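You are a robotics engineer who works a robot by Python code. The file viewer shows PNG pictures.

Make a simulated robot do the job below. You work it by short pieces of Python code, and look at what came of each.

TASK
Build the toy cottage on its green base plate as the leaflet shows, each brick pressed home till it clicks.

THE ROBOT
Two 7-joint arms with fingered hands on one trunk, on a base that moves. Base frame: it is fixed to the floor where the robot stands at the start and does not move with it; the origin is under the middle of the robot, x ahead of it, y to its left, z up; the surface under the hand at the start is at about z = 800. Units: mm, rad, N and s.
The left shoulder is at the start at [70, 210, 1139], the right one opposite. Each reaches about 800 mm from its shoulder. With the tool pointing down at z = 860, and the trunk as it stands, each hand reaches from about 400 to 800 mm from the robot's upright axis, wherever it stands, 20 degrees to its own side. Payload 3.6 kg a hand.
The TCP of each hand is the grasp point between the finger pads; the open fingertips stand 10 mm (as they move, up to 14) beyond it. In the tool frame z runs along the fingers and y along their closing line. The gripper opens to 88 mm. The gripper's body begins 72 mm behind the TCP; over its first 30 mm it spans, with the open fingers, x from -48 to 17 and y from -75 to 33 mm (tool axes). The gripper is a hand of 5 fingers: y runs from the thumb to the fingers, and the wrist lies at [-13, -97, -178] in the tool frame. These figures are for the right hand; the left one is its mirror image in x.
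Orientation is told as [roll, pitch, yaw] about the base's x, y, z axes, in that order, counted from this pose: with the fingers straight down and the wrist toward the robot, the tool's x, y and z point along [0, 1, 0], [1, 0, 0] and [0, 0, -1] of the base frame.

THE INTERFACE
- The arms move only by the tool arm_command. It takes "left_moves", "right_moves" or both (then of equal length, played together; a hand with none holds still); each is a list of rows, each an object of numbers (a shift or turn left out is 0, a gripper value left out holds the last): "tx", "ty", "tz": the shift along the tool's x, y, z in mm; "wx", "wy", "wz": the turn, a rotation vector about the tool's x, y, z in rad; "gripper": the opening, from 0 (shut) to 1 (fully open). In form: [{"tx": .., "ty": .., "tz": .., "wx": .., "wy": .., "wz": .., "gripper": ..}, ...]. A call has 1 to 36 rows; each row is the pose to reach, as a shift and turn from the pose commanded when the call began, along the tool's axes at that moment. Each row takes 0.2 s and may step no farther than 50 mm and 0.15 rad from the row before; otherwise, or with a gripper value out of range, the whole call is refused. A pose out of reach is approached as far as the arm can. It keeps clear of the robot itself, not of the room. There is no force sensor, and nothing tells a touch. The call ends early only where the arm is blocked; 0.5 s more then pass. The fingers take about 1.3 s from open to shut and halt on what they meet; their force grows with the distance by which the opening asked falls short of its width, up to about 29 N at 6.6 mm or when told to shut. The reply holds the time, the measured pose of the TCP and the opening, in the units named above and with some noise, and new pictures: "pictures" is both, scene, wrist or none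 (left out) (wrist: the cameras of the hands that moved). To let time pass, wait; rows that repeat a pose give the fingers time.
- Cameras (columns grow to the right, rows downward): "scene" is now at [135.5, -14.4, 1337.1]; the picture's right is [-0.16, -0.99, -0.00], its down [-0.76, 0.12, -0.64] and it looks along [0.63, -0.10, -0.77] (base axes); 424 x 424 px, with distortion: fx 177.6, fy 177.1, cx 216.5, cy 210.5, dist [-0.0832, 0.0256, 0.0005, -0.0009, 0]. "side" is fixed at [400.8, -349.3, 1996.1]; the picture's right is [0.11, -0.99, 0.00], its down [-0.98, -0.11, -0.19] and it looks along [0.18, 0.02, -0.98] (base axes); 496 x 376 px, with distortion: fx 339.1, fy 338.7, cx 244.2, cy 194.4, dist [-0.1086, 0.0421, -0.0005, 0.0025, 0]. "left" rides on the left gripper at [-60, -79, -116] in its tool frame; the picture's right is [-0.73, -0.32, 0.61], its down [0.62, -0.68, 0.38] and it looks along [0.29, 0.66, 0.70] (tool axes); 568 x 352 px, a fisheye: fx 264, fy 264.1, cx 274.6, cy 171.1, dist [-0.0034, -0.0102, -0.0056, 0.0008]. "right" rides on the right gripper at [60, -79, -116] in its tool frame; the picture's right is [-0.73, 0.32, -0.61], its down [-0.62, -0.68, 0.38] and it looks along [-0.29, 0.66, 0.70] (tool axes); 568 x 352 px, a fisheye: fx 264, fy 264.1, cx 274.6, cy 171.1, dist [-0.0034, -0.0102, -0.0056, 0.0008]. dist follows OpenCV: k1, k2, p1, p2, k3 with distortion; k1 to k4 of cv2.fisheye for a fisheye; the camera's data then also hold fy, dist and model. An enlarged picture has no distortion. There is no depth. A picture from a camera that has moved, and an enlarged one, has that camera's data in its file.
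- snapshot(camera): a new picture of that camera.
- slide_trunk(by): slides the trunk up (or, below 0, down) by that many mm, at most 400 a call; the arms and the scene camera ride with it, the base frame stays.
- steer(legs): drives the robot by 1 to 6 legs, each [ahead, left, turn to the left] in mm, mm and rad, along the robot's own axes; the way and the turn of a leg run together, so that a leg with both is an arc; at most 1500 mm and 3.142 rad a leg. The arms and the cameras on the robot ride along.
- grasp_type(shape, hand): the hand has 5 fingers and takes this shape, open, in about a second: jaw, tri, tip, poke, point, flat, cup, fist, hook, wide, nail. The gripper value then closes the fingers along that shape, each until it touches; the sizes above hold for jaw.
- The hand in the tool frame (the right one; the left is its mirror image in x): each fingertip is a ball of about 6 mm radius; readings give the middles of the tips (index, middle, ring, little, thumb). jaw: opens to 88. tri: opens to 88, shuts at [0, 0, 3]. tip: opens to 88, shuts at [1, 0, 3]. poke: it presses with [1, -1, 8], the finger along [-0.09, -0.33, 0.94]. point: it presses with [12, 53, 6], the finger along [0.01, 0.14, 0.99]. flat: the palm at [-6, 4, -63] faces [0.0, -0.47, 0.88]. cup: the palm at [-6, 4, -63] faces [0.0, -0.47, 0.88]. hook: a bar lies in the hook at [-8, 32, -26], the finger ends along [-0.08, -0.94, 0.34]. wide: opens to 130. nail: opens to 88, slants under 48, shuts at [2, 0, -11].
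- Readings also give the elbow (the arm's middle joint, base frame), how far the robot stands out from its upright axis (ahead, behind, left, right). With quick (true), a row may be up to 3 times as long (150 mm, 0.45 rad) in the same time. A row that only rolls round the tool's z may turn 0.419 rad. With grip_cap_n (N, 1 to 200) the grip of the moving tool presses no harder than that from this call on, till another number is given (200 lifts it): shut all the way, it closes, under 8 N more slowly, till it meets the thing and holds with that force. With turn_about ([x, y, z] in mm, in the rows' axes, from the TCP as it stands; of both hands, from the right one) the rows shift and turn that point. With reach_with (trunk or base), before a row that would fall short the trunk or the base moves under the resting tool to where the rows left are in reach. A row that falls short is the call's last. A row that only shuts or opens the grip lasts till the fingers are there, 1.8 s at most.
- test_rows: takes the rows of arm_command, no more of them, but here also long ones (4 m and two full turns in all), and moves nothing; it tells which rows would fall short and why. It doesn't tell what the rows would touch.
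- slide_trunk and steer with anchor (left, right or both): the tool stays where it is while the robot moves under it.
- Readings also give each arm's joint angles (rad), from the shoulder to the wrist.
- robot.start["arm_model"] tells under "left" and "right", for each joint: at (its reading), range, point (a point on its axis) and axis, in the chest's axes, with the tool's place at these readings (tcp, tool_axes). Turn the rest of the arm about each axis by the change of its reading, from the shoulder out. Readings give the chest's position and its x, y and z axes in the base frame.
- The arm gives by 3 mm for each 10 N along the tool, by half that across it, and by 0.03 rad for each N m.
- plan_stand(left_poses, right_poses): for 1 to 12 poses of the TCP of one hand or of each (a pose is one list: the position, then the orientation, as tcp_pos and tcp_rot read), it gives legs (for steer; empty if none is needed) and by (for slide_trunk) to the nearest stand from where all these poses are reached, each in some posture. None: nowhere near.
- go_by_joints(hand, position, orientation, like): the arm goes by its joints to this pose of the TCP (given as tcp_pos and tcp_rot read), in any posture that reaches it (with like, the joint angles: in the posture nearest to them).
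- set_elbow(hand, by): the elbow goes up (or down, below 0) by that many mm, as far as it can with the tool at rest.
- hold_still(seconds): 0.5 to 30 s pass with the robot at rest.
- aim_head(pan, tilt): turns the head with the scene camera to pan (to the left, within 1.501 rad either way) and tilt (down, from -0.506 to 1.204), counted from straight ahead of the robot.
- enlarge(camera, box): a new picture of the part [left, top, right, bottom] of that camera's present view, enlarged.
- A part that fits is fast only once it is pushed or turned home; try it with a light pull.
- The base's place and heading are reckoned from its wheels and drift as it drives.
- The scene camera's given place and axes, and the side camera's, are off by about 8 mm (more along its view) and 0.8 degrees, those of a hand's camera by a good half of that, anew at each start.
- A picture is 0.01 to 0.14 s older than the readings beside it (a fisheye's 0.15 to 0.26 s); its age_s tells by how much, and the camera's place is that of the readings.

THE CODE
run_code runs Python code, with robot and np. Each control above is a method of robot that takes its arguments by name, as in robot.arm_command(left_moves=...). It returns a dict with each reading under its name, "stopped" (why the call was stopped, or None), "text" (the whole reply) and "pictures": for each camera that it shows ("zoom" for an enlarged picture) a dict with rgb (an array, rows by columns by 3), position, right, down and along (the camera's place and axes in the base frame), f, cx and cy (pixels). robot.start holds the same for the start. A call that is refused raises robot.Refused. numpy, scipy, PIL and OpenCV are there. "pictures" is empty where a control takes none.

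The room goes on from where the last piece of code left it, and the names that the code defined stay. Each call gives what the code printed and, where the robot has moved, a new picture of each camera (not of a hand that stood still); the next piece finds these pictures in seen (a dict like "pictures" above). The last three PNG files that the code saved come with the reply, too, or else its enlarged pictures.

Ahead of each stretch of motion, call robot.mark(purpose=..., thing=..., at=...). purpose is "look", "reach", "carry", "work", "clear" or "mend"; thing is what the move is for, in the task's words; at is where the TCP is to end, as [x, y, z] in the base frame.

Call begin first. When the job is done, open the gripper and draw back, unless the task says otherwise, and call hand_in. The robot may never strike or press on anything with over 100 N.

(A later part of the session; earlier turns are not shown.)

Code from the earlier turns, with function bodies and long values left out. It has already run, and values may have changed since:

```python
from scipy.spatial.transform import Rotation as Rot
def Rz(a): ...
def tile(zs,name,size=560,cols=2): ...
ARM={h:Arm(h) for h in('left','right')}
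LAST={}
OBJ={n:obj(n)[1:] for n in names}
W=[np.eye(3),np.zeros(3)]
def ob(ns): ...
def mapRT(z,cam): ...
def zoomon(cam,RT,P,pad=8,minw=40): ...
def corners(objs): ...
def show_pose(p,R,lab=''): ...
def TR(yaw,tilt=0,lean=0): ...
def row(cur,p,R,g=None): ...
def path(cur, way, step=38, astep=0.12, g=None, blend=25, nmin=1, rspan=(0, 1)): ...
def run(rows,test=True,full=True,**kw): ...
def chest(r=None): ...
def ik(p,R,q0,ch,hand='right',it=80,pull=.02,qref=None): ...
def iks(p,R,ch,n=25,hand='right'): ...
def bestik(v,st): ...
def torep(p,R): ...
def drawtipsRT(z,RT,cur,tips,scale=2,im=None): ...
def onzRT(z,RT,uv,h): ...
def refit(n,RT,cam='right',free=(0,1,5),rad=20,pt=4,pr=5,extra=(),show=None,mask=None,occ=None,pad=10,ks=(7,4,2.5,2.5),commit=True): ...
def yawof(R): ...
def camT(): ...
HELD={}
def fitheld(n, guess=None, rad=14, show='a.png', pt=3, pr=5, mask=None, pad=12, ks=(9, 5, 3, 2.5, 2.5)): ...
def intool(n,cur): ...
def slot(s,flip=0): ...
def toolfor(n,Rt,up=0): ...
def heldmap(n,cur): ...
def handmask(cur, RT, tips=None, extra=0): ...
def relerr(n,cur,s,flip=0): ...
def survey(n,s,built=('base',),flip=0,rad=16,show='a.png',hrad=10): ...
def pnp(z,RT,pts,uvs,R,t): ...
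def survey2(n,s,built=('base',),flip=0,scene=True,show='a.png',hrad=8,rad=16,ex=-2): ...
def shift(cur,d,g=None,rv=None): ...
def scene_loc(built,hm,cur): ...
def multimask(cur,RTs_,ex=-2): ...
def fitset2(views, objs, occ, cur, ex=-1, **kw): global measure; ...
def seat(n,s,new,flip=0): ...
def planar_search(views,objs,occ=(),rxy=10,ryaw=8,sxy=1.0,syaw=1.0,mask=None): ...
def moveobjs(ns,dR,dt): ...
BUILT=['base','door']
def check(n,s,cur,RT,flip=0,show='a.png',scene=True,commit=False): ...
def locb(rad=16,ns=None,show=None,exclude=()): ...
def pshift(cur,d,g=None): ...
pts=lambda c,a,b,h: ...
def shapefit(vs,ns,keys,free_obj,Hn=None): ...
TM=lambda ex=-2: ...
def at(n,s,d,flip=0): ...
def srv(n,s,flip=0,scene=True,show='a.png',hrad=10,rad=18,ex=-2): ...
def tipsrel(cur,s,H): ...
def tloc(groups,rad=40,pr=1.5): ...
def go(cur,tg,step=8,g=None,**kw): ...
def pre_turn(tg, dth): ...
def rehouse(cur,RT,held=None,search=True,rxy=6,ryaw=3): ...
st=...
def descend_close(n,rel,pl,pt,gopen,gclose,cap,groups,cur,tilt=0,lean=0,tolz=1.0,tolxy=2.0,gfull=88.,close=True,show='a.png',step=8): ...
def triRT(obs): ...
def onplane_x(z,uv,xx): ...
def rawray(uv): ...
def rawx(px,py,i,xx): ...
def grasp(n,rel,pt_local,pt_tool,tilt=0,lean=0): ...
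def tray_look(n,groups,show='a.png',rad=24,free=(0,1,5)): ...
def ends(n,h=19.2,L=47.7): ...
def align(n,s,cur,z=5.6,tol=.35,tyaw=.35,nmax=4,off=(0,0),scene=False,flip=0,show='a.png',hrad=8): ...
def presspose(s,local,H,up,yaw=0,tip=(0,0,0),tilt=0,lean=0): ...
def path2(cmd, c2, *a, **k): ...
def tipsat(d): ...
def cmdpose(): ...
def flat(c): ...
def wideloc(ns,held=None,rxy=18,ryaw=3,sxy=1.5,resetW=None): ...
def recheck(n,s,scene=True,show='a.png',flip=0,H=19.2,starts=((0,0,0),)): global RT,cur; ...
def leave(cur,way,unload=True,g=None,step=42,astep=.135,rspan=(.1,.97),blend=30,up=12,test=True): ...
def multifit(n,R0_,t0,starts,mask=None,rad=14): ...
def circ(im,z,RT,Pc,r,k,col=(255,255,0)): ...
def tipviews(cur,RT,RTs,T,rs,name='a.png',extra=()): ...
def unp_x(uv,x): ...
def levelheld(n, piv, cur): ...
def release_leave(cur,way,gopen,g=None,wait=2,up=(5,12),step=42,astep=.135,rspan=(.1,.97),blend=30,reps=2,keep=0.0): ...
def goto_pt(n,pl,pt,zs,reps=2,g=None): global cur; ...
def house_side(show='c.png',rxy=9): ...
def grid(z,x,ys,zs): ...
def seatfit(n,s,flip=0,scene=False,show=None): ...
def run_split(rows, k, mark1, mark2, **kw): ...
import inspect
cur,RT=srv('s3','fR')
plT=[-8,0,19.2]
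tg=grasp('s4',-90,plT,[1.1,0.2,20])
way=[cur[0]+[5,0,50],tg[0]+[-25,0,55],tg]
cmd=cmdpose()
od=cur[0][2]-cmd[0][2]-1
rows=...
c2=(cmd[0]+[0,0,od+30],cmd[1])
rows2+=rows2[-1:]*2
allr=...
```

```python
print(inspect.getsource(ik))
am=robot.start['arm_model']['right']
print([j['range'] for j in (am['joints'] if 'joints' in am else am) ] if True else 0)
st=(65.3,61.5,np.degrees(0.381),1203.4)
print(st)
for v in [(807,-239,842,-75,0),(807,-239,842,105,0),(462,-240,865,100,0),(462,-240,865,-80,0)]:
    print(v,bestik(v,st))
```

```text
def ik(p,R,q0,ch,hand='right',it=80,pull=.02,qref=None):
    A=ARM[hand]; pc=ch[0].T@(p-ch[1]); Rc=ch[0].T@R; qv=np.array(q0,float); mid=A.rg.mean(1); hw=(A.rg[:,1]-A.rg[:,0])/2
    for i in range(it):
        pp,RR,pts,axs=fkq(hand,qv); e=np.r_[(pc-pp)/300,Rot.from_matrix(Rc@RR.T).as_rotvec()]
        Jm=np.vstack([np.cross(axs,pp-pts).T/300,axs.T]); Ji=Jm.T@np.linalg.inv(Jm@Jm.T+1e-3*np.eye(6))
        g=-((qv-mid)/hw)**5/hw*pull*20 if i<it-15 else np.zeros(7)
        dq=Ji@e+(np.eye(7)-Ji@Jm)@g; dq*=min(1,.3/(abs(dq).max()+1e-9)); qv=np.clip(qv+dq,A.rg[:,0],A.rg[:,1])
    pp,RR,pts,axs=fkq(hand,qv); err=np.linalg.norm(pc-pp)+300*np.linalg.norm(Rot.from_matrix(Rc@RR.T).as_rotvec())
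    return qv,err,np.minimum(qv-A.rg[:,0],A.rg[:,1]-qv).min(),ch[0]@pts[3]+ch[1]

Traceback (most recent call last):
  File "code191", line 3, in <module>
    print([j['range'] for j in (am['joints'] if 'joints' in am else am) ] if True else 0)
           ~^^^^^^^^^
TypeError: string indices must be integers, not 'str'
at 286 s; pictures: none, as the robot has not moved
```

```python
print(ARM['right'].rg)
st=(65.3,61.5,np.degrees(0.381),1203.4)
for v in [(807,-239,842,-75,0),(807,-239,842,105,0),(462,-240,865,100,0),(462,-240,865,-80,0)]:
    print(v,bestik(v,st))
ch=(Rz(0.381),np.array([67.7,59.4,1203.4]))
q=np.array(LAST['r']['right_joint angles'] if 'right_joint angles' in LAST['r'] else [0.75, 1.82, -1.557, 1.728, 2.531, -0.916, -2.098])
p0=np.array([471,-290,900.]);p1=np.array([807,-239,870.])
for s in np.linspace(0,1,15):
    q,err,m,el=ik(p0+(p1-p0)*s,TR(100-175*s),q,ch,it=40); print(round(s,2),q.round(2),round(err,1),round(m,2),el.round(0))
```

```text
[[-1.15  2.97]
 [-0.4   2.57]
 [-2.57  2.57]
 [ 0.03  2.51]
 [-2.86  2.86]
 [-1.41  1.41]
 [-3.    3.  ]]
(807, -239, 842, -75, 0) (np.float64(0.21577201529929724), array([ 1.3 ,  0.65, -1.88,  0.48,  1.2 , -1.2 ,  1.76]), array([ 497.64, -167.95, 1125.75]))
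(807, -239, 842, 105, 0) (-1, None, None)
(462, -240, 865, 100, 0) (np.float64(0.5233313341427498), array([ 1.04,  1.83, -1.72,  1.89,  2.32, -0.89, -1.83]), array([ 275.52, -407.23, 1226.17]))
(462, -240, 865, -80, 0) (-1, None, None)
0.0 [ 0.94  1.91 -1.58  1.79  2.42 -1.05 -1.95] 0.0 0.37 [ 263. -410. 1248.]
0.07 [ 1.09  1.9  -1.68  1.78  2.4  -0.96 -1.75] 0.0 0.46 [ 259. -412. 1234.]
0.14 [ 1.2   1.89 -1.75  1.78  2.36 -0.84 -1.54] 0.0 0.5 [ 257. -414. 1224.]
0.21 [ 1.24  1.88 -1.78  1.79  2.29 -0.7  -1.3 ] 0.0 0.57 [ 260. -413. 1219.]
0.29 [ 1.19  1.85 -1.74  1.8   2.19 -0.55 -1.01] 0.0 0.67 [ 270. -412. 1220.]
0.36 [ 1.02  1.81 -1.6   1.82  1.97 -0.39 -0.6 ] 0.0 0.69 [ 286. -407. 1227.]
0.43 [ 0.79  1.77 -1.39  1.83  1.51 -0.32  0.07] 0.0 0.68 [ 305. -401. 1230.]
0.5 [ 0.75  1.7  -1.31  1.82  1.07 -0.43  0.67] 0.0 0.69 [ 320. -397. 1218.]
0.57 [ 0.74  1.62 -1.24  1.79  0.87 -0.61  1.01] 0.0 0.72 [ 337. -390. 1201.]
0.64 [ 0.74  1.51 -1.17  1.74  0.79 -0.81  1.22] 0.0 0.61 [ 357. -379. 1179.]
0.71 [ 0.81  1.39 -1.17  1.64  0.74 -1.    1.37] 0.0 0.41 [ 380. -361. 1157.]
0.79 [ 1.    1.28 -1.32  1.51  0.74 -1.14  1.53] 0.0 0.27 [ 409. -337. 1147.]
0.86 [ 1.25  1.14 -1.61  1.33  0.83 -1.22  1.69] 0.0 0.2 [ 442. -304. 1154.]
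0.93 [ 1.41  0.97 -1.86  1.07  1.01 -1.24  1.82] 0.0 0.18 [ 475. -258. 1164.]
1.0 [ 1.39  0.74 -1.92  0.66  1.19 -1.27  1.82] 0.0 0.15 [ 500. -194. 1151.]
at 286 s; pictures: none, as the robot has not moved
```

```python
HELD['s4']=intool('s4',grasp('s4',-90,plT,[1.1,0.2,1.5]))
hv=at('s4','fL',(-6,5,25)); show_pose(*hv,'hover')
def sub(rs,k): return rs[k-1::k]+([rs[-1]] if len(rs)%k else [])
import itertools
good=[]
for via,rsp in itertools.product([(640,-265,910),(620,-200,905),(620,-140,905),(600,-80,905),(680,-140,905)],[(0,.97),(.15,.97),(.3,.97),(0,.8)]):
    a=path2(cmd,c2,[c2[0]+[10,5,20],np.array(via,float),tg[0]+[-15,5,40],tg],step=42,astep=.142,rspan=rsp,blend=90)
    t=robot.test_rows(right_moves=rows[-1:]+sub(a,2))['text']
    print(via,rsp,len(a),t[:150].replace('\n',' '))
```

```text
hover [ 460.21 -240.95  893.49] [  0.     0.   100.58]
(640, -265, 910) (0, 0.97) 28 every row is in reach right fingertips at the last pose, as now bent (base frame): [[811.0, -268.0, 854.0], [797.0, -243.0, 892.0], [783.0, -243.0, 89
(640, -265, 910) (0.15, 0.97) 33 every row is in reach right fingertips at the last pose, as now bent (base frame): [[811.0, -268.0, 854.0], [797.0, -243.0, 892.0], [783.0, -243.0, 89
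(640, -265, 910) (0.3, 0.97) 41 every row is in reach right fingertips at the last pose, as now bent (base frame): [[811.0, -268.0, 854.0], [797.0, -243.0, 892.0], [783.0, -243.0, 89
(640, -265, 910) (0, 0.8) 34 every row is in reach right fingertips at the last pose, as now bent (base frame): [[811.0, -268.0, 854.0], [797.0, -243.0, 892.0], [783.0, -243.0, 89
(620, -200, 905) (0, 0.97) 28 every row is in reach right fingertips at the last pose, as now bent (base frame): [[811.0, -268.0, 854.0], [797.0, -243.0, 892.0], [783.0, -243.0, 89
(620, -200, 905) (0.15, 0.97) 33 every row is in reach right fingertips at the last pose, as now bent (base frame): [[811.0, -268.0, 854.0], [797.0, -243.0, 892.0], [783.0, -243.0, 89
(620, -200, 905) (0.3, 0.97) 41 every row is in reach right fingertips at the last pose, as now bent (base frame): [[811.0, -268.0, 854.0], [797.0, -243.0, 892.0], [783.0, -243.0, 89
(620, -200, 905) (0, 0.8) 34 every row is in reach right fingertips at the last pose, as now bent (base frame): [[811.0, -268.0, 854.0], [797.0, -243.0, 892.0], [783.0, -243.0, 89
(620, -140, 905) (0, 0.97) 28 every row is in reach right fingertips at the last pose, as now bent (base frame): [[811.0, -268.0, 854.0], [797.0, -243.0, 892.0], [783.0, -243.0, 89
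(620, -140, 905) (0.15, 0.97) 33 every row is in reach right fingertips at the last pose, as now bent (base frame): [[811.0, -268.0, 854.0], [797.0, -243.0, 892.0], [783.0, -243.0, 89
(620, -140, 905) (0.3, 0.97) 41 every row is in reach right fingertips at the last pose, as now bent (base frame): [[811.0, -268.0, 854.0], [797.0, -243.0, 892.0], [783.0, -243.0, 89
(620, -140, 905) (0, 0.8) 34 every row is in reach right fingertips at the last pose, as now bent (base frame): [[811.0, -268.0, 854.0], [797.0, -243.0, 892.0], [783.0, -243.0, 89
(600, -80, 905) (0, 0.97) 28 every row is in reach right fingertips at the last pose, as now bent (base frame): [[811.0, -268.0, 854.0], [797.0, -243.0, 892.0], [783.0, -243.0, 89
(600, -80, 905) (0.15, 0.97) 33 every row is in reach right fingertips at the last pose, as now bent (base frame): [[811.0, -268.0, 854.0], [797.0, -243.0, 892.0], [783.0, -243.0, 89
(600, -80, 905) (0.3, 0.97) 41 every row is in reach right fingertips at the last pose, as now bent (base frame): [[811.0, -268.0, 854.0], [797.0, -243.0, 892.0], [783.0, -243.0, 89
(600, -80, 905) (0, 0.8) 34 every row is in reach right fingertips at the last pose, as now bent (base frame): [[811.0, -268.0, 854.0], [797.0, -243.0, 892.0], [783.0, -243.0, 89
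(680, -140, 905) (0, 0.97) 28 every row is in reach right fingertips at the last pose, as now bent (base frame): [[811.0, -268.0, 854.0], [797.0, -243.0, 892.0], [783.0, -243.0, 89
(680, -140, 905) (0.15, 0.97) 33 every row is in reach right fingertips at the last pose, as now bent (base frame): [[811.0, -268.0, 854.0], [797.0, -243.0, 892.0], [783.0, -243.0, 89
(680, -140, 905) (0.3, 0.97) 41 every row is in reach right fingertips at the last pose, as now bent (base frame): [[811.0, -268.0, 854.0], [797.0, -243.0, 892.0], [783.0, -243.0, 89
(680, -140, 905) (0, 0.8) 34 every row is in reach right fingertips at the last pose, as now bent (base frame): [[811.0, -268.0, 854.0], [797.0, -243.0, 892.0], [783.0, -243.0, 89
at 286 s; pictures: scene, side
```

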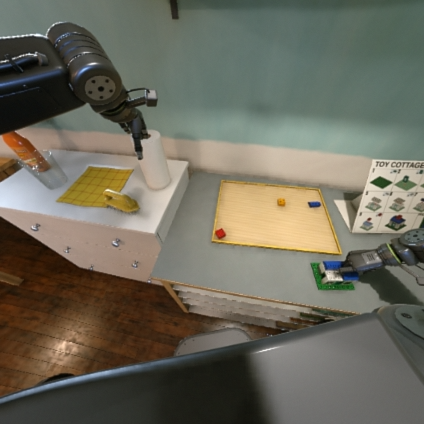

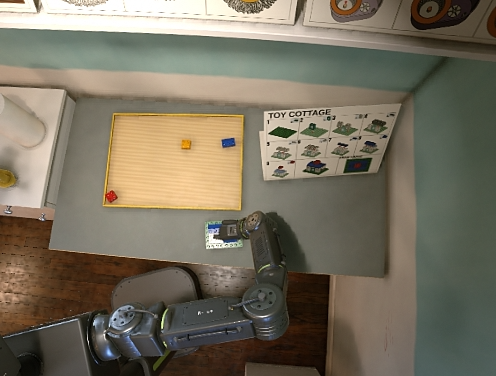

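```python
way=[c2[0]+[10,5,20],np.array([620,-190,905.]),tg[0]+[-15,5,40],tg]
a=path2(cmd,c2,way,step=42,astep=.142,rspan=(0,.97),blend=90)
t1=robot.test_rows(right_moves=rows[-1:]+a)['text']; print(t1[:100])
b=path2(cmd,tg,[tg[0]+[-10,5,30],np.array([620,-190,905.]),hv[0]+[15,5,10],hv],step=42,astep=.142,rspan=(.03,1),blend=90)
t2=robot.test_rows(right_moves=rows[-1:]+sub(a,2)+sub(b,2))['text']; print(t2[:300])
if t1.startswith('every') and t2.startswith('every'):
    r=run(rows,test=False,full=False)
    robot.mark(purpose='reach',thing='blue roof slope',at=(W[0].T@(tg[0]-W[1])).tolist())
    rows2=path(c2,way,step=42,astep=.142,rspan=(0,.97),blend=90,g=(53/88,41/88,.3,.8)); rows2+=rows2[-1:]*2
    t=robot.test_rows(right_moves=rows2)['text']; print(t[:100])
    if t.startswith('every'): r=run(rows2,test=False)
```

```text
every row is in reach
right fingertips at the last pose, as now bent (base frame): [[811.0, -268.0, 
every row is in reach
right fingertips at the last pose, as now bent (base frame): [[456.0, -210.0, 905.0], [468.0, -237.0, 943.0], [482.0, -237.0, 949.0], [492.0, -236.0, 953.0], [465.0, -263.0, 905.0]]
t 288.9 stop None pos [469.2, -288.9, 883.9] rot [ -0.29  -0.11 100.38] open 52.3
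right hand would fall short: row 16, 17, 18, 19, 20, 21, 22, 23, 24, 25, 26, 27, 28, 29, 30 (row 16:
at 289 s; pictures: scene, right, side
```

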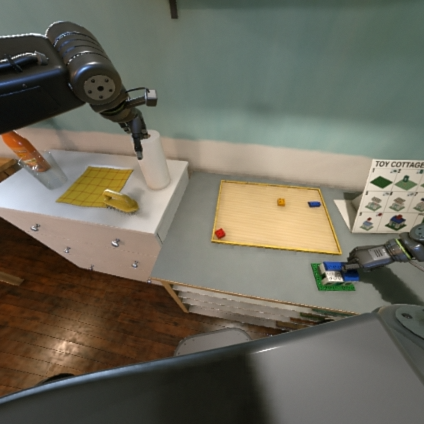

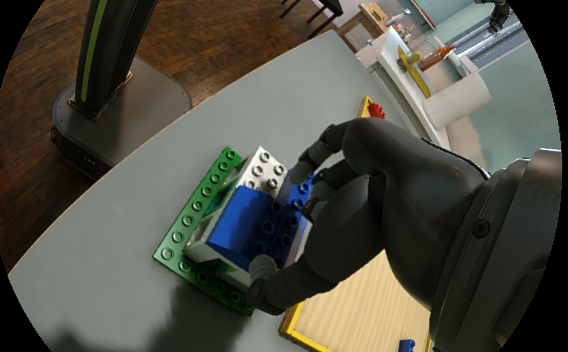

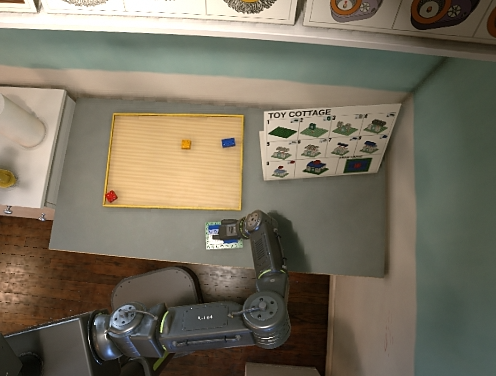

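```python
recheck('s3','fR',scene=True); OBJ['s3']=slot('fR')
print(LAST['r']['text'].split('right_joint angles:')[1][:120])
cmd=cmdpose()
for via,rsp in itertools.product([(640,-330,905),(640,-265,905),(620,-190,905),(620,-120,905),(600,-60,905),(700,-120,905),(560,-140,905)],[(0,.97),(.14,.97),(0,.83)]):
    a=path(cmd,[cmd[0]+[10,5,15],np.array(via,float),tg[0]+[-15,5,40],tg],step=42,astep=.142,rspan=rsp,blend=90)
    t=robot.test_rows(right_moves=a[:36])['text']
    print(via,rsp,len(a),t[:20] if t.startswith('every') else t[t.find('(row'):][:70].replace('\n',' '))
```

```text
loc {'n': 1218, 'inl': 0.94, 'v': array([-3.48, -1.43, -0.58, -0.17,  0.21, -0.33]), 'sd': array([0.02, 0.04, 0.08, 0.06, 0.05, 0.03])}
tool [ 471.64 -293.14  884.32] [ -0.35  -0.1  100.74]
 start (0, 0, 0) 369 0.83 SEAT s3 xyz [ 0.08 -0.05  0.02] rot [-0.05 -0.15 -0.06]
tips rel. top [[4.4, 32.2, 24.4], [10.5, -3.6, 57.9], [4.6, -34.0, 26.5]]
 [0.759, 1.895, -1.499, 1.794, 2.505, -0.965, -2.039]
right_elbow: [277.2, -406.4, 1254.7]
right joints allow a turn abo
(640, -330, 905) (0, 0.97) 28 every row is in reac
(640, -330, 905) (0.14, 0.97) 33 every row is in reac
(640, -330, 905) (0, 0.83) 33 every row is in reac
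(640, -265, 905) (0, 0.97) 28 every row is in reac
(640, -265, 905) (0.14, 0.97) 33 every row is in reac
(640, -265, 905) (0, 0.83) 33 every row is in reac
(620, -190, 905) (0, 0.97) 28 every row is in reac
(620, -190, 905) (0.14, 0.97) 33 every row is in reac
(620, -190, 905) (0, 0.83) 33 every row is in reac
(620, -120, 905) (0, 0.97) 28 every row is in reac
(620, -120, 905) (0.14, 0.97) 33 every row is in reac
(620, -120, 905) (0, 0.83) 33 every row is in reac
(600, -60, 905) (0, 0.97) 28 every row is in reac
(600, -60, 905) (0.14, 0.97) 33 every row is in reac
(600, -60, 905) (0, 0.83) 33 every row is in reac
(700, -120, 905) (0, 0.97) 28 every row is in reac
(700, -120, 905) (0.14, 0.97) 33 every row is in reac
(700, -120, 905) (0, 0.83) 33 every row is in reac
(560, -140, 905) (0, 0.97) 28 every row is in reac
(560, -140, 905) (0.14, 0.97) 33 every row is in reac
(560, -140, 905) (0, 0.83) 33 every row is in reac
at 289 s; pictures: scene, side, a.png
```

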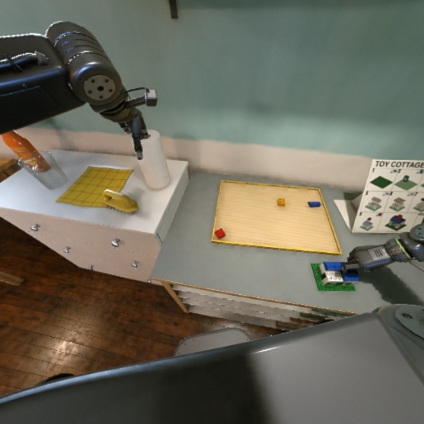

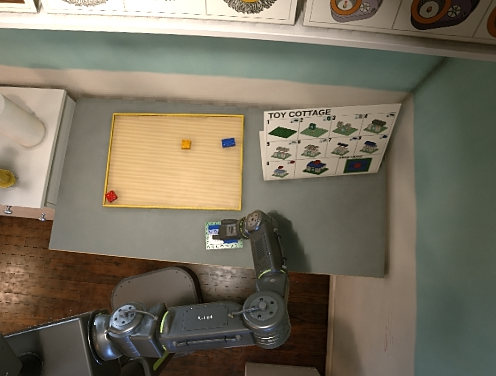

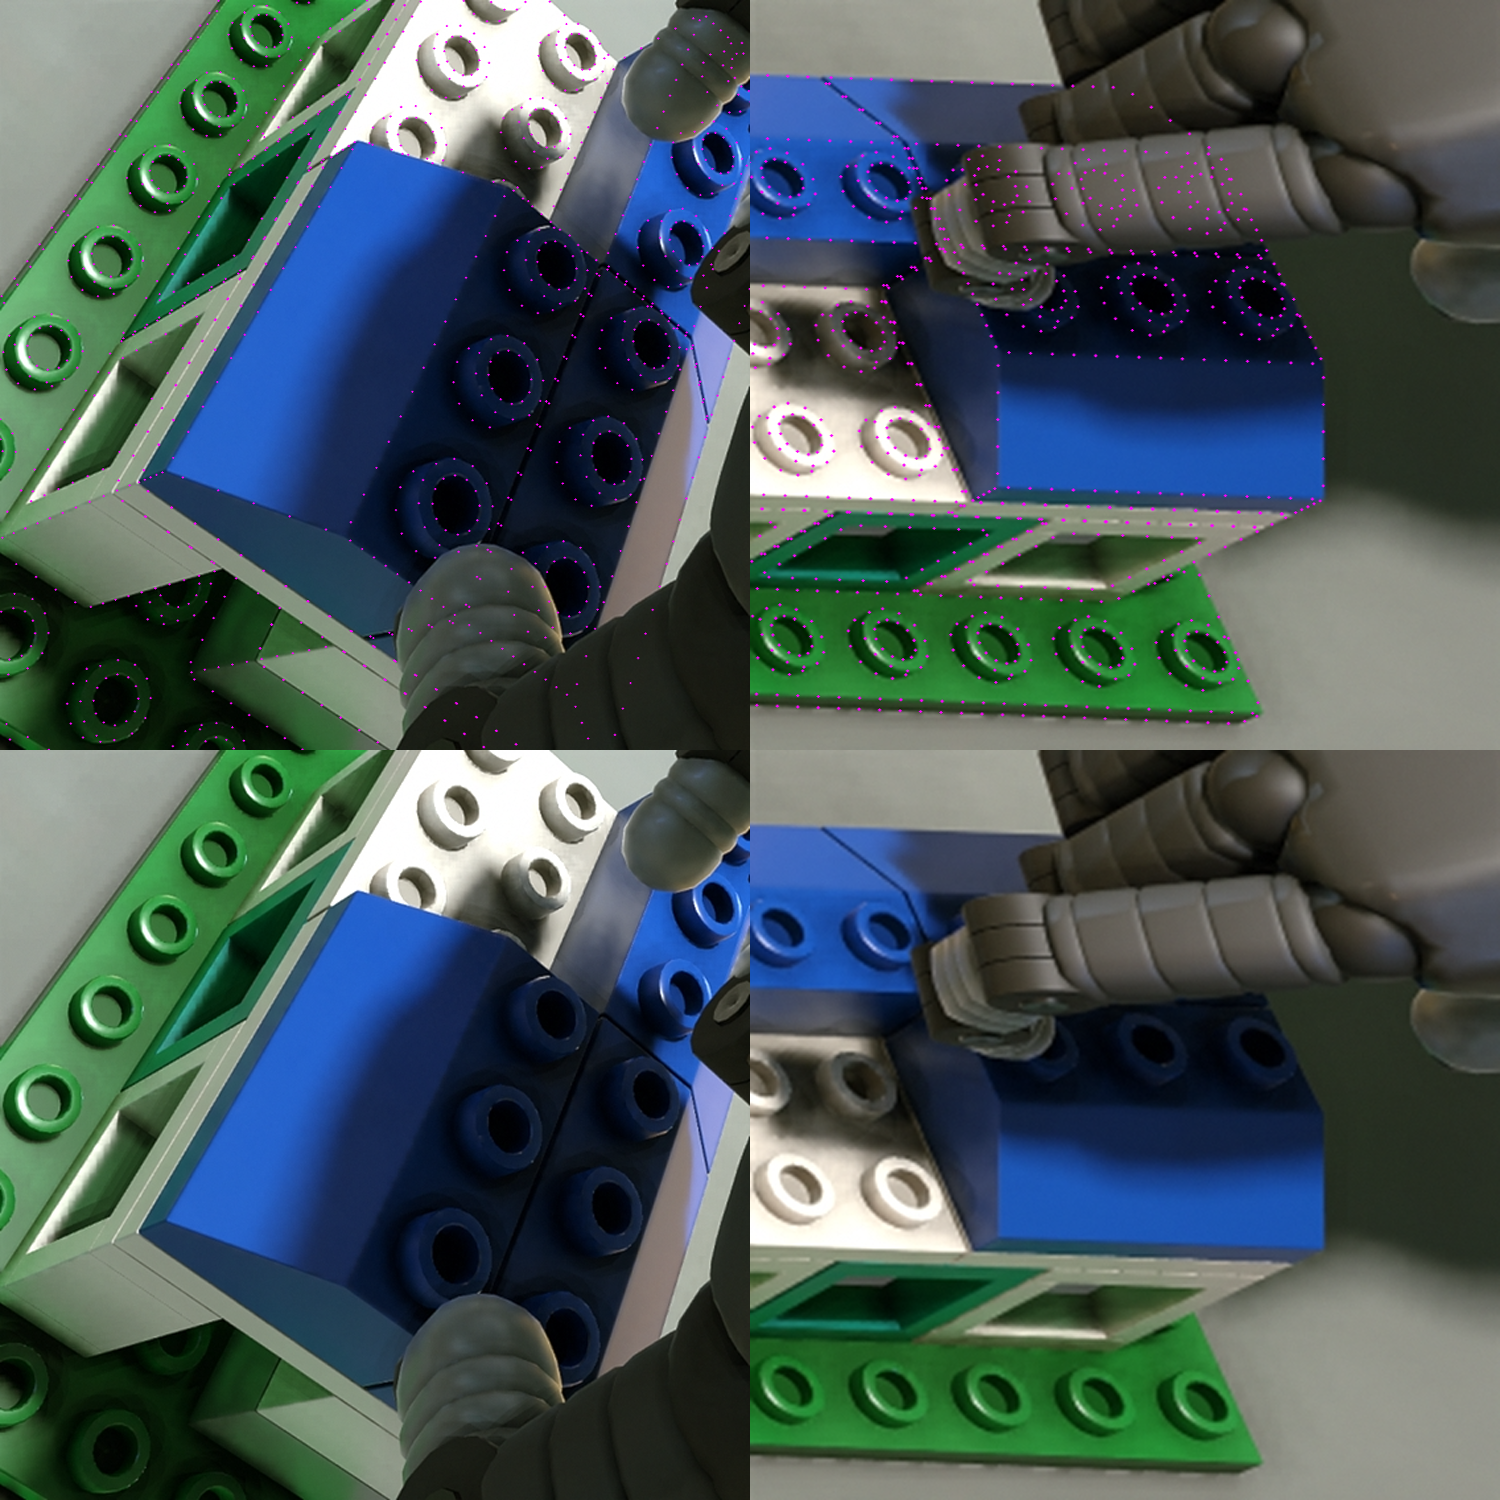

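```python
res={}
for dz in (0,8,16):
  for via in [(620,-265),(620,-190),(620,-120),(560,-140)]:
    a=path(cmd,[cmd[0]+[25,8,8+dz],np.array([via[0],via[1],890.+dz]),tg[0]+[-15,5,35+dz],tg],step=42,astep=.142,rspan=(0,.97),blend=90)
    t=robot.test_rows(right_moves=a[:36])['text']; print(dz,via,t[:20] if t.startswith('every') else t[t.find('(row'):][:70].replace('\n',' '))
rows2=path(cmd,[cmd[0]+[25,8,8],np.array([620,-170,890.]),tg[0]+[-15,5,35],tg],step=42,astep=.142,rspan=(0,.97),blend=90,g=(53/88,41/88,.3,.8)); rows2+=rows2[-1:]*2
t=robot.test_rows(right_moves=rows2)['text']; print(t[:100])
if t.startswith('every'): r=run(rows2,test=False)
```

```text
0 (620, -265) every row is in reac
0 (620, -190) every row is in reac
0 (620, -120) every row is in reac
0 (560, -140) every row is in reac
8 (620, -265) every row is in reac
8 (620, -190) every row is in reac
8 (620, -120) every row is in reac
8 (560, -140) every row is in reac
16 (620, -265) every row is in reac
16 (620, -190) every row is in reac
16 (620, -120) every row is in reac
16 (560, -140) every row is in reac
right hand would fall short: row 16, 17, 18, 19, 20, 21, 22, 23, 24, 25, 26, 27, 28, 29, 30 (row 16:
at 289 s; pictures: scene, side
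```

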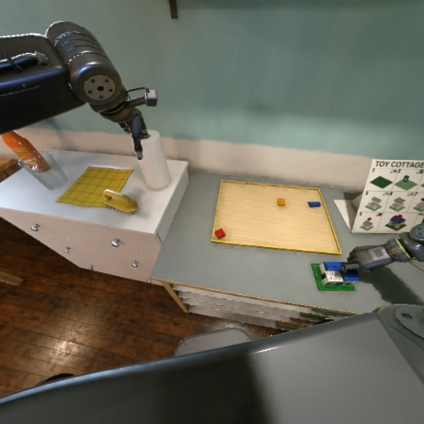

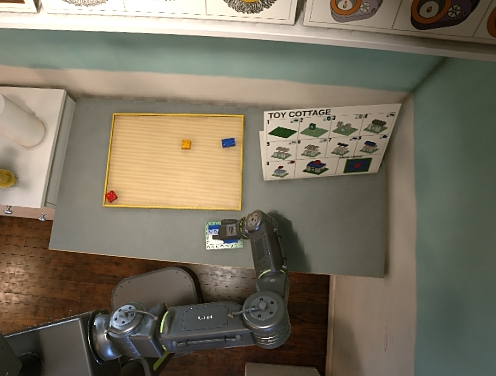

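```python
way=[cmd[0]+[25,8,8],np.array([620,-170,890.]),tg[0]+[-15,5,35],tg]
def tt(a):
    t=robot.test_rows(right_moves=a)['text']; return t[:20] if t.startswith('every') else t[:330].replace('\n',' ')
a=path(cmd,way,step=42,astep=.142,rspan=(0,.97),blend=90)
print('plain',tt(a)); print('plain again',tt(a)); print('rep',tt(a+a[-1:]*2))
for g in [(53/88,41/88,.3,.8),(53/88,41/88,.8,.99),(53/88,41/88,.05,.2),(41/88,41/88,.3,.8)]:
    b=path(cmd,way,step=42,astep=.142,rspan=(0,.97),blend=90,g=g); print(g,tt(b),'| rep',tt(b+b[-1:]*2))
print(a[10],b[10])
```

```text
plain every row is in reac
plain again every row is in reac
rep every row is in reac
(0.6022727272727273, 0.4659090909090909, 0.3, 0.8) right hand would fall short: row 16, 17, 18, 19, 20, 21, 22, 23, 24, 25, 26, 27, 28 (row 16: joint 2, 5 at its end (1 is at the shoulder); short by 11.0 mm and 0.105 rad; another posture of the arm reaches the last pose; with reach_with the robot looks for a place from which the rows are in reach) right fingertips at the last po | rep right hand would fall short: row 16, 17, 18, 19, 20, 21, 22, 23, 24, 25, 26, 27, 28, 29, 30 (row 16: joint 2, 5 at its end (1 is at the shoulder); short by 11.0 mm and 0.105 rad; another posture of the arm reaches the last pose; with reach_with the robot looks for a place from which the rows are in reach) right fingertips at the
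(0.6022727272727273, 0.4659090909090909, 0.8, 0.99) every row is in reac | rep every row is in reac
(0.6022727272727273, 0.4659090909090909, 0.05, 0.2) every row is in reac | rep every row is in reac
(0.4659090909090909, 0.4659090909090909, 0.3, 0.8) every row is in reac | rep every row is in reac
{'tx': -127.185, 'ty': 62.31663, 'tz': -5.15315, 'wx': 0.00379, 'wy': -0.00373, 'wz': 1.16217} {'tx': -127.185, 'ty': 62.31663, 'tz': -5.15315, 'wx': 0.00379, 'wy': -0.00373, 'wz': 1.16217, 'gripper': 0.4659090909090909}
at 289 s; pictures: scene, side
```

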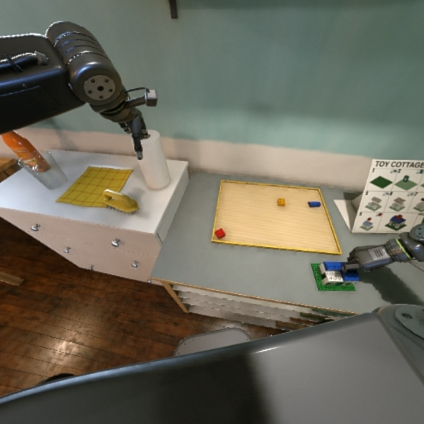

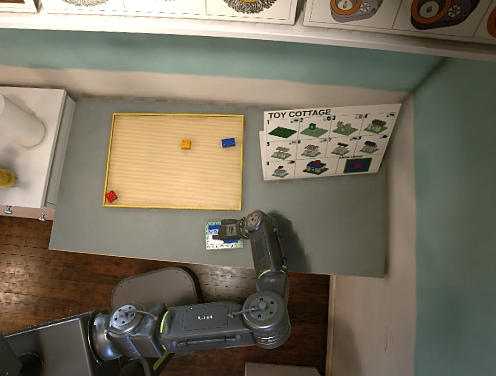

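```python
a=path(cmd,way,step=42,astep=.142,rspan=(0,.97),blend=90); a[3]['gripper']=41/88; a+=a[-1:]*2
t=tt(a); print(t)
if t.startswith('every'):
    r=run(a,test=False)
    cur,RT=tloc([['s4'],['orange']],rad=40) if False else (None,None)
```

```text
every row is in reac
t 296.1 stop None pos [800.8, -245.6, 841.0] rot [ -0.52  -0.17 -75.52] open 41.9
 tips [[1.0, 25.9, -11.2], [-6.0, -3.0, -40.5], [-20.8, -5.9, -46.3], [-30.5, -7.1, -51.6], [0.6, -27.6, -11.9]] 
 q [1.304, 0.749, -1.82, 0.665, 1.108, -1.257, 1.847] elbow [497.7, -201.1, 1132.0] base [65.2, 61.5, 0.381] chest [70.8, 59.4, 1203.7]
at 296 s; pictures: scene, right, side
```

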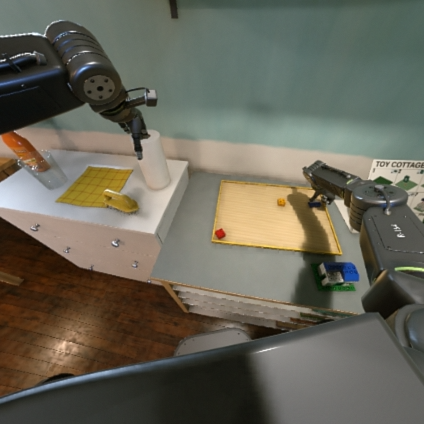

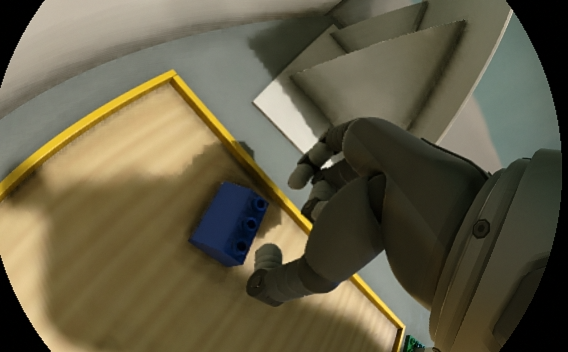

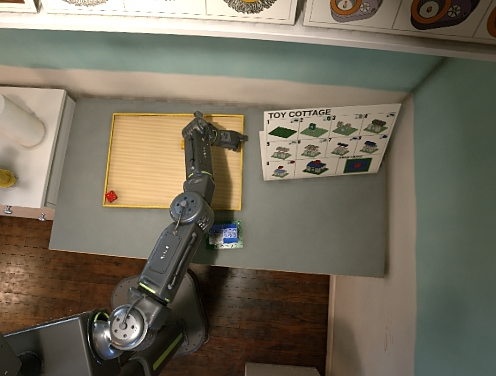

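```python
zz,RT=wideloc(['s4'],None,rxy=12,ryaw=3,sxy=1)
cur,RT=tray_look('s4',[['s4']],rad=16)
e=(OBJ['s4'][1]+OBJ['s4'][0]@np.array(plT,float)-cur[0])@cur[1]; print('stud row in tool',e, 'yaw',yawof(OBJ['s4'][0]))
print(np.degrees(Rot.from_matrix(cur[1].T@grasp('s4',-90,plT,[0,0,0])[1]).as_rotvec()))
```

```text
search (np.float64(4.0), np.float64(4.0), np.float64(1.0))
tool [ 799.72 -250.04  842.5 ] [ -0.38   0.15 -76.23]
loc {'n': 206, 'inl': 0.85, 'v': array([ 0.31, -0.11,  0.3 ,  0.18, -0.36,  0.02]), 'sd': array([0.04, 0.08, 0.13, 0.13, 0.16, 0.09])}
tool [ 799.59 -249.84  842.3 ] [ -0.78   0.07 -76.25]
s4 [ 812.56 -243.24  802.68] [ 0.    0.   14.88] {'n': 205, 'inl': 0.88, 'v': array([-0.  ,  0.01,  0.  ,  0.  ,  0.  , -0.  ]), 'sd': array([0.02, 0.03, 0.  , 0.  , 0.  , 0.07])}
stud row in tool [ 6.44 -3.14 20.34] yaw 14.883096949746419
[-0.07  0.78 -1.13]
at 296 s; pictures: a.png
```

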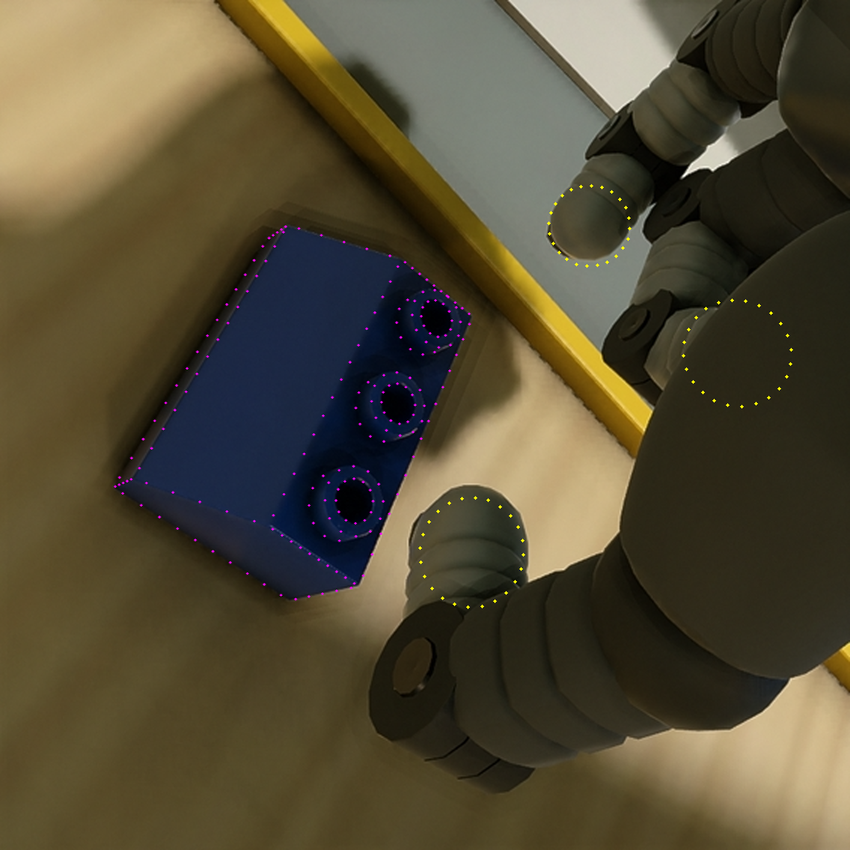

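```python
g1=grasp('s4',-90,plT,[1.1,0.2,12]); g2=grasp('s4',-90,plT,[1.1,0.2,5.5])
robot.mark(purpose='reach',thing='blue roof slope',at=(W[0].T@(grasp('s4',-90,plT,[1.1,0.2,-1])[0]-W[1])).tolist())
r=run([row(cur,*g1),row(cur,*g2),row(cur,*g2),row(cur,*g2)],test=False,full=False)
cur,RT=tray_look('s4',[['s4']],rad=16)
def rowin():
    e=(OBJ['s4'][1]+OBJ['s4'][0]@np.array(plT,float)-cur[0])@cur[1]; print('stud row in tool',e,'rot',np.degrees(Rot.from_matrix(cur[1].T@grasp('s4',-90,plT,[0,0,0])[1]).as_rotvec())); return e
rowin()
```

```text
t 297.9 stop None pos [804.2, -241.4, 826.5] rot [  0.52  -0.11 -74.54] open 41.9
loc {'n': 176, 'inl': 0.89, 'v': array([-0.6 , -0.77,  1.77,  0.14, -0.02, -0.07]), 'sd': array([0.04, 0.1 , 0.13, 0.15, 0.17, 0.1 ])}
tool [ 804.37 -244.03  827.15] [  0.21  -0.08 -75.21]
s4 [ 812.56 -243.24  802.68] [ 0.    0.   14.91] {'n': 176, 'inl': 0.87, 'v': array([-0.  , -0.  ,  0.  ,  0.  ,  0.  ,  0.03]), 'sd': array([0.02, 0.03, 0.  , 0.  , 0.  , 0.09])}
stud row in tool [0.1  1.33 5.27] rot [ 0.08 -0.21 -0.12]
at 298 s; pictures: scene, right, side, a.png
```

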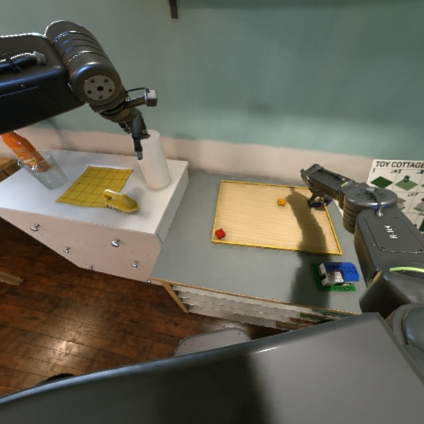

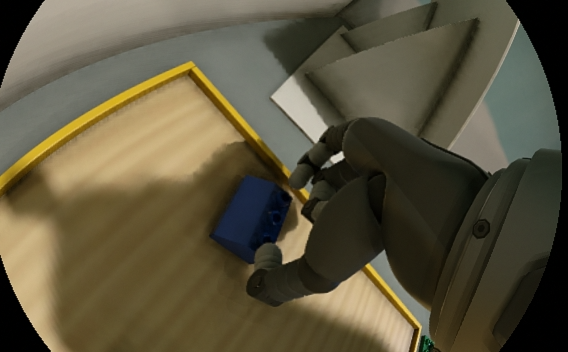

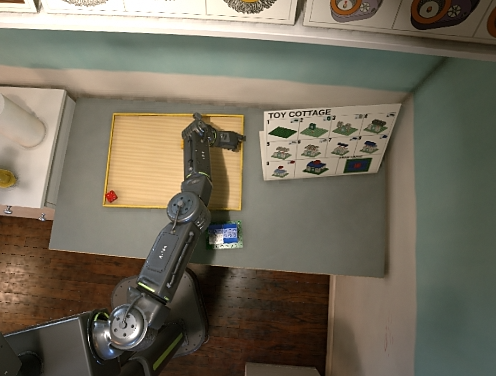

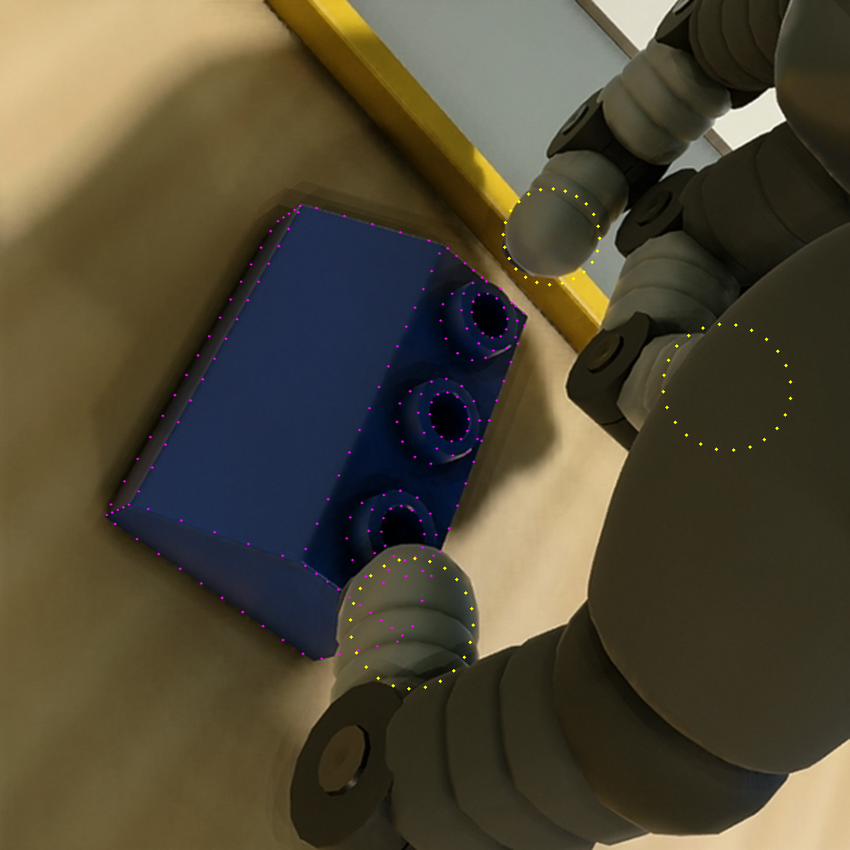

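```python
r=run([dict(tx=-1.0,ty=1.1,tz=2.0),dict(tx=-1.0,ty=1.1,tz=5.0),dict(tx=-1.0,ty=1.1,tz=7.3),dict(tx=-1.0,ty=1.1,tz=7.3),dict(tx=-1.0,ty=1.1,tz=7.3)],test=False,full=True)
cur,RT=tray_look('s4',[['s4']],rad=12)
rowin()
```

```text
t 299.0 stop None pos [803.8, -242.2, 821.4] rot [  0.52  -0.11 -74.54] open 41.9
 tips [[1.0, 25.9, -11.2], [-6.0, -3.0, -40.5], [-20.8, -5.9, -46.3], [-30.5, -7.1, -51.6], [0.6, -27.6, -11.9]] 
 q [1.251, 0.698, -1.803, 0.572, 1.108, -1.19, 1.827] elbow [495.8, -184.9, 1119.5] base [65.2, 61.5, 0.381] chest [70.6, 59.5, 1203.7]
loc {'n': 172, 'inl': 0.92, 'v': array([ 0.42, -0.95, -2.  , -0.02, -0.01,  0.23]), 'sd': array([0.04, 0.11, 0.13, 0.15, 0.18, 0.1 ])}
tool [ 803.26 -245.39  821.91] [  0.2   -0.01 -75.43]
s4 [ 812.58 -243.23  802.68] [ 0.    0.   14.89] {'n': 173, 'inl': 0.93, 'v': array([ 0.02,  0.01,  0.  ,  0.  ,  0.  , -0.02]), 'sd': array([0.02, 0.03, 0.  , 0.  , 0.  , 0.08])}
stud row in tool [1.56 0.3  0.03] rot [ 0.01 -0.2  -0.32]
at 299 s; pictures: scene, right, side, a.png
```

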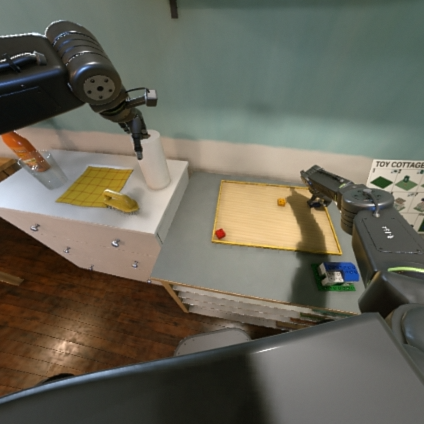

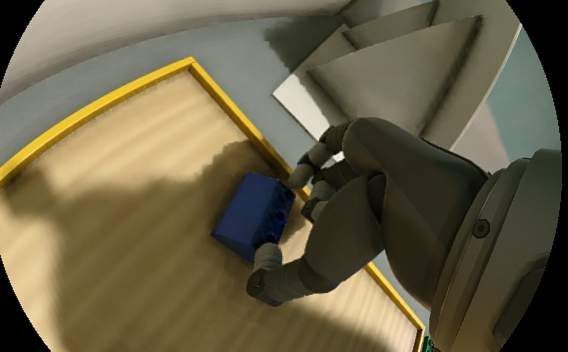

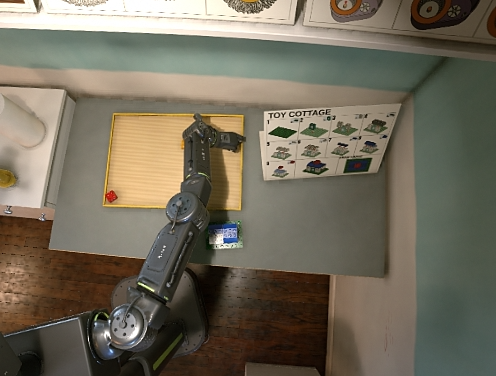

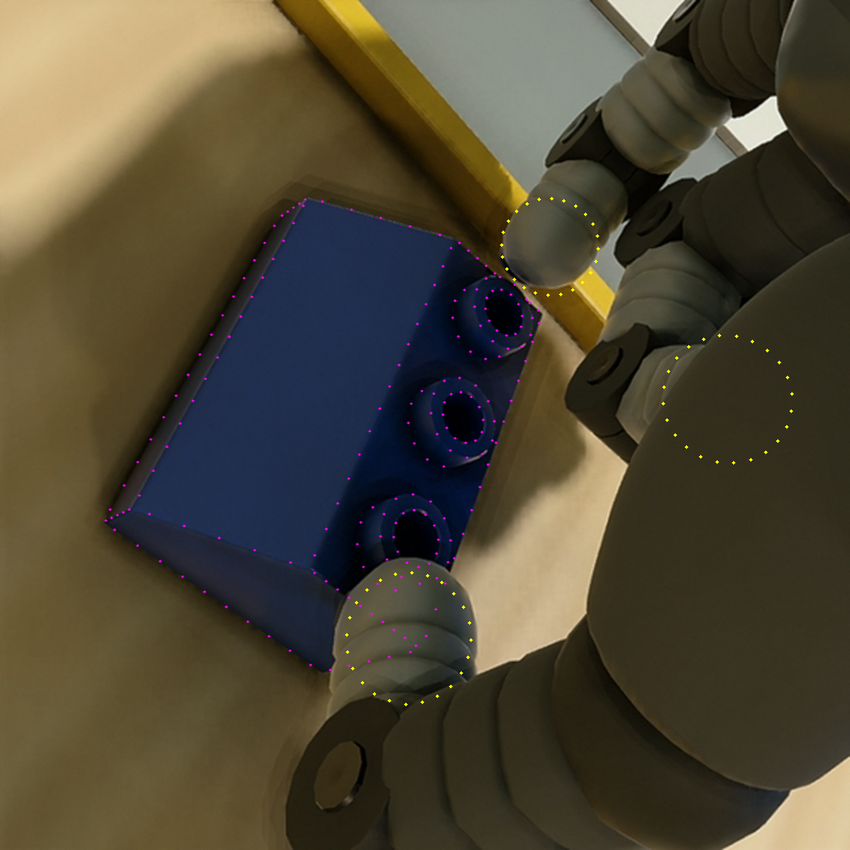

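```python
r=run([dict(tx=0.3,ty=0.1,tz=1.6)]*2,test=False,full=False)
cur,RT=tray_look('s4',[['s4']],rad=12,show='b.png'); e=rowin()
if abs(e[0]-1.1)<1.0 and e[2]<-0.4:
    r=run([dict(gripper=0.0)]*2,test=False,grip_cap_n=5)
    HELD['s4']=intool('s4',cur); fitheld('s4',mask=TM(),show='a.png'); print('row in tool',HELD['s4'][1]+HELD['s4'][0]@np.array(plT,float))
```

```text
t 299.6 stop None pos [803.6, -241.7, 821.0] rot [  0.63  -0.06 -74.54] open 41.9
loc {'n': 174, 'inl': 0.91, 'v': array([-0.05,  0.22, -0.15,  0.01,  0.03,  0.01]), 'sd': array([0.04, 0.1 , 0.13, 0.15, 0.17, 0.1 ])}
tool [ 803.16 -245.13  821.71] [  0.26   0.05 -75.43]
s4 [ 812.58 -243.22  802.68] [ 0.    0.   14.94] {'n': 175, 'inl': 0.91, 'v': array([0.01, 0.01, 0.  , 0.  , 0.  , 0.05]), 'sd': array([0.02, 0.03, 0.  , 0.  , 0.  , 0.08])}
stud row in tool [ 1.61  0.57 -0.17] rot [-0.05 -0.26 -0.37]
at 300 s; pictures: scene, side, b.png
```

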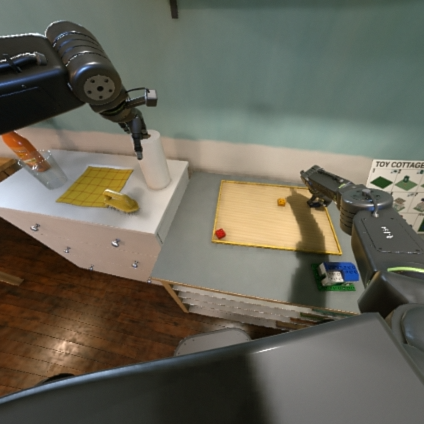

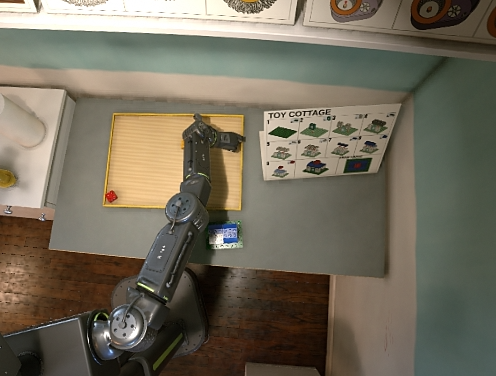

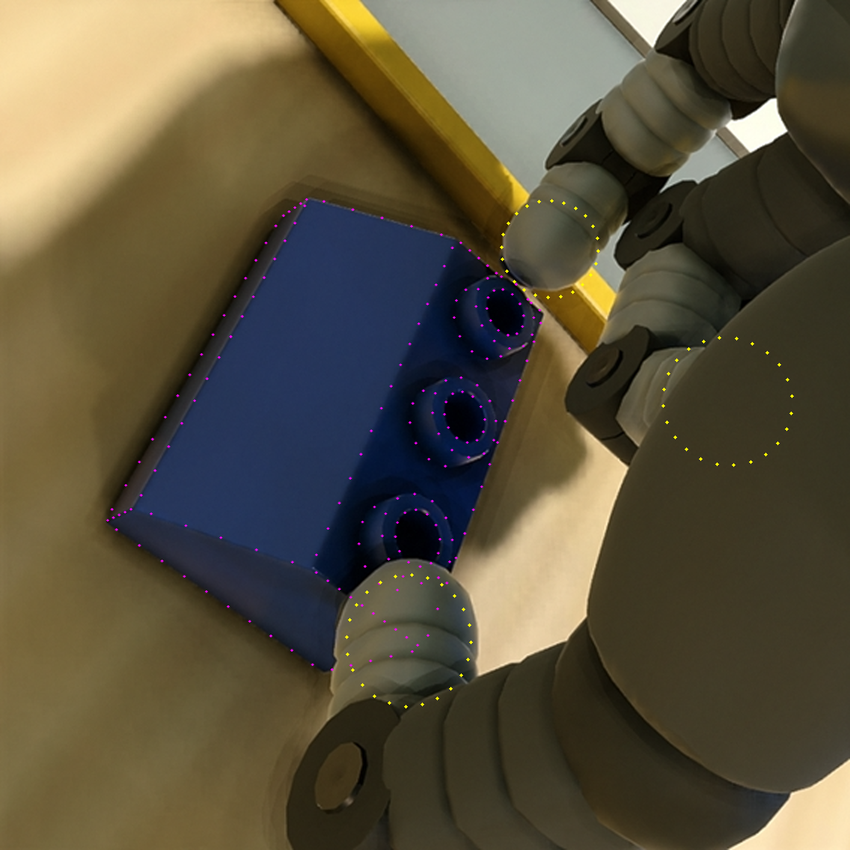

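```python
cmd=cmdpose(); show_pose(*cmd,'cmd'); show_pose(*cur,'cur')
R_,t_=OBJ['s4']
pts=[t_+R_@np.array([-8,s*22,21.]) for s in (1,-1)]
zs=[zoomon('right',RT,p+np.array([[a,b,c] for a in(-9,9) for b in (-9,9) for c in (-5,8)]),pad=2) for p in pts]
z0=robot.snapshot(camera='scene')['pictures']['scene']; RTs=mapRT(z0,'scene')
zs.append(zoomon('scene',RTs,corners(ob(['s4'])),pad=6))
z0=robot.snapshot(camera='side')['pictures']['side']; RTs=mapRT(z0,'side')
zs.append(zoomon('side',RTs,corners(ob(['s4'])),pad=6))
def br(z,g=0.55): return (255*(z['rgb']/255.)**g).astype(np.uint8)
tile([br(z) for z in zs],'a.png',700,cols=2)
```

```text
cmd [ 803.52 -245.09  818.73] [  0.52  -0.46 -75.28]
cur [ 803.16 -245.13  821.71] [  0.26   0.05 -75.43]
at 300 s; pictures: scene, side, a.png
```

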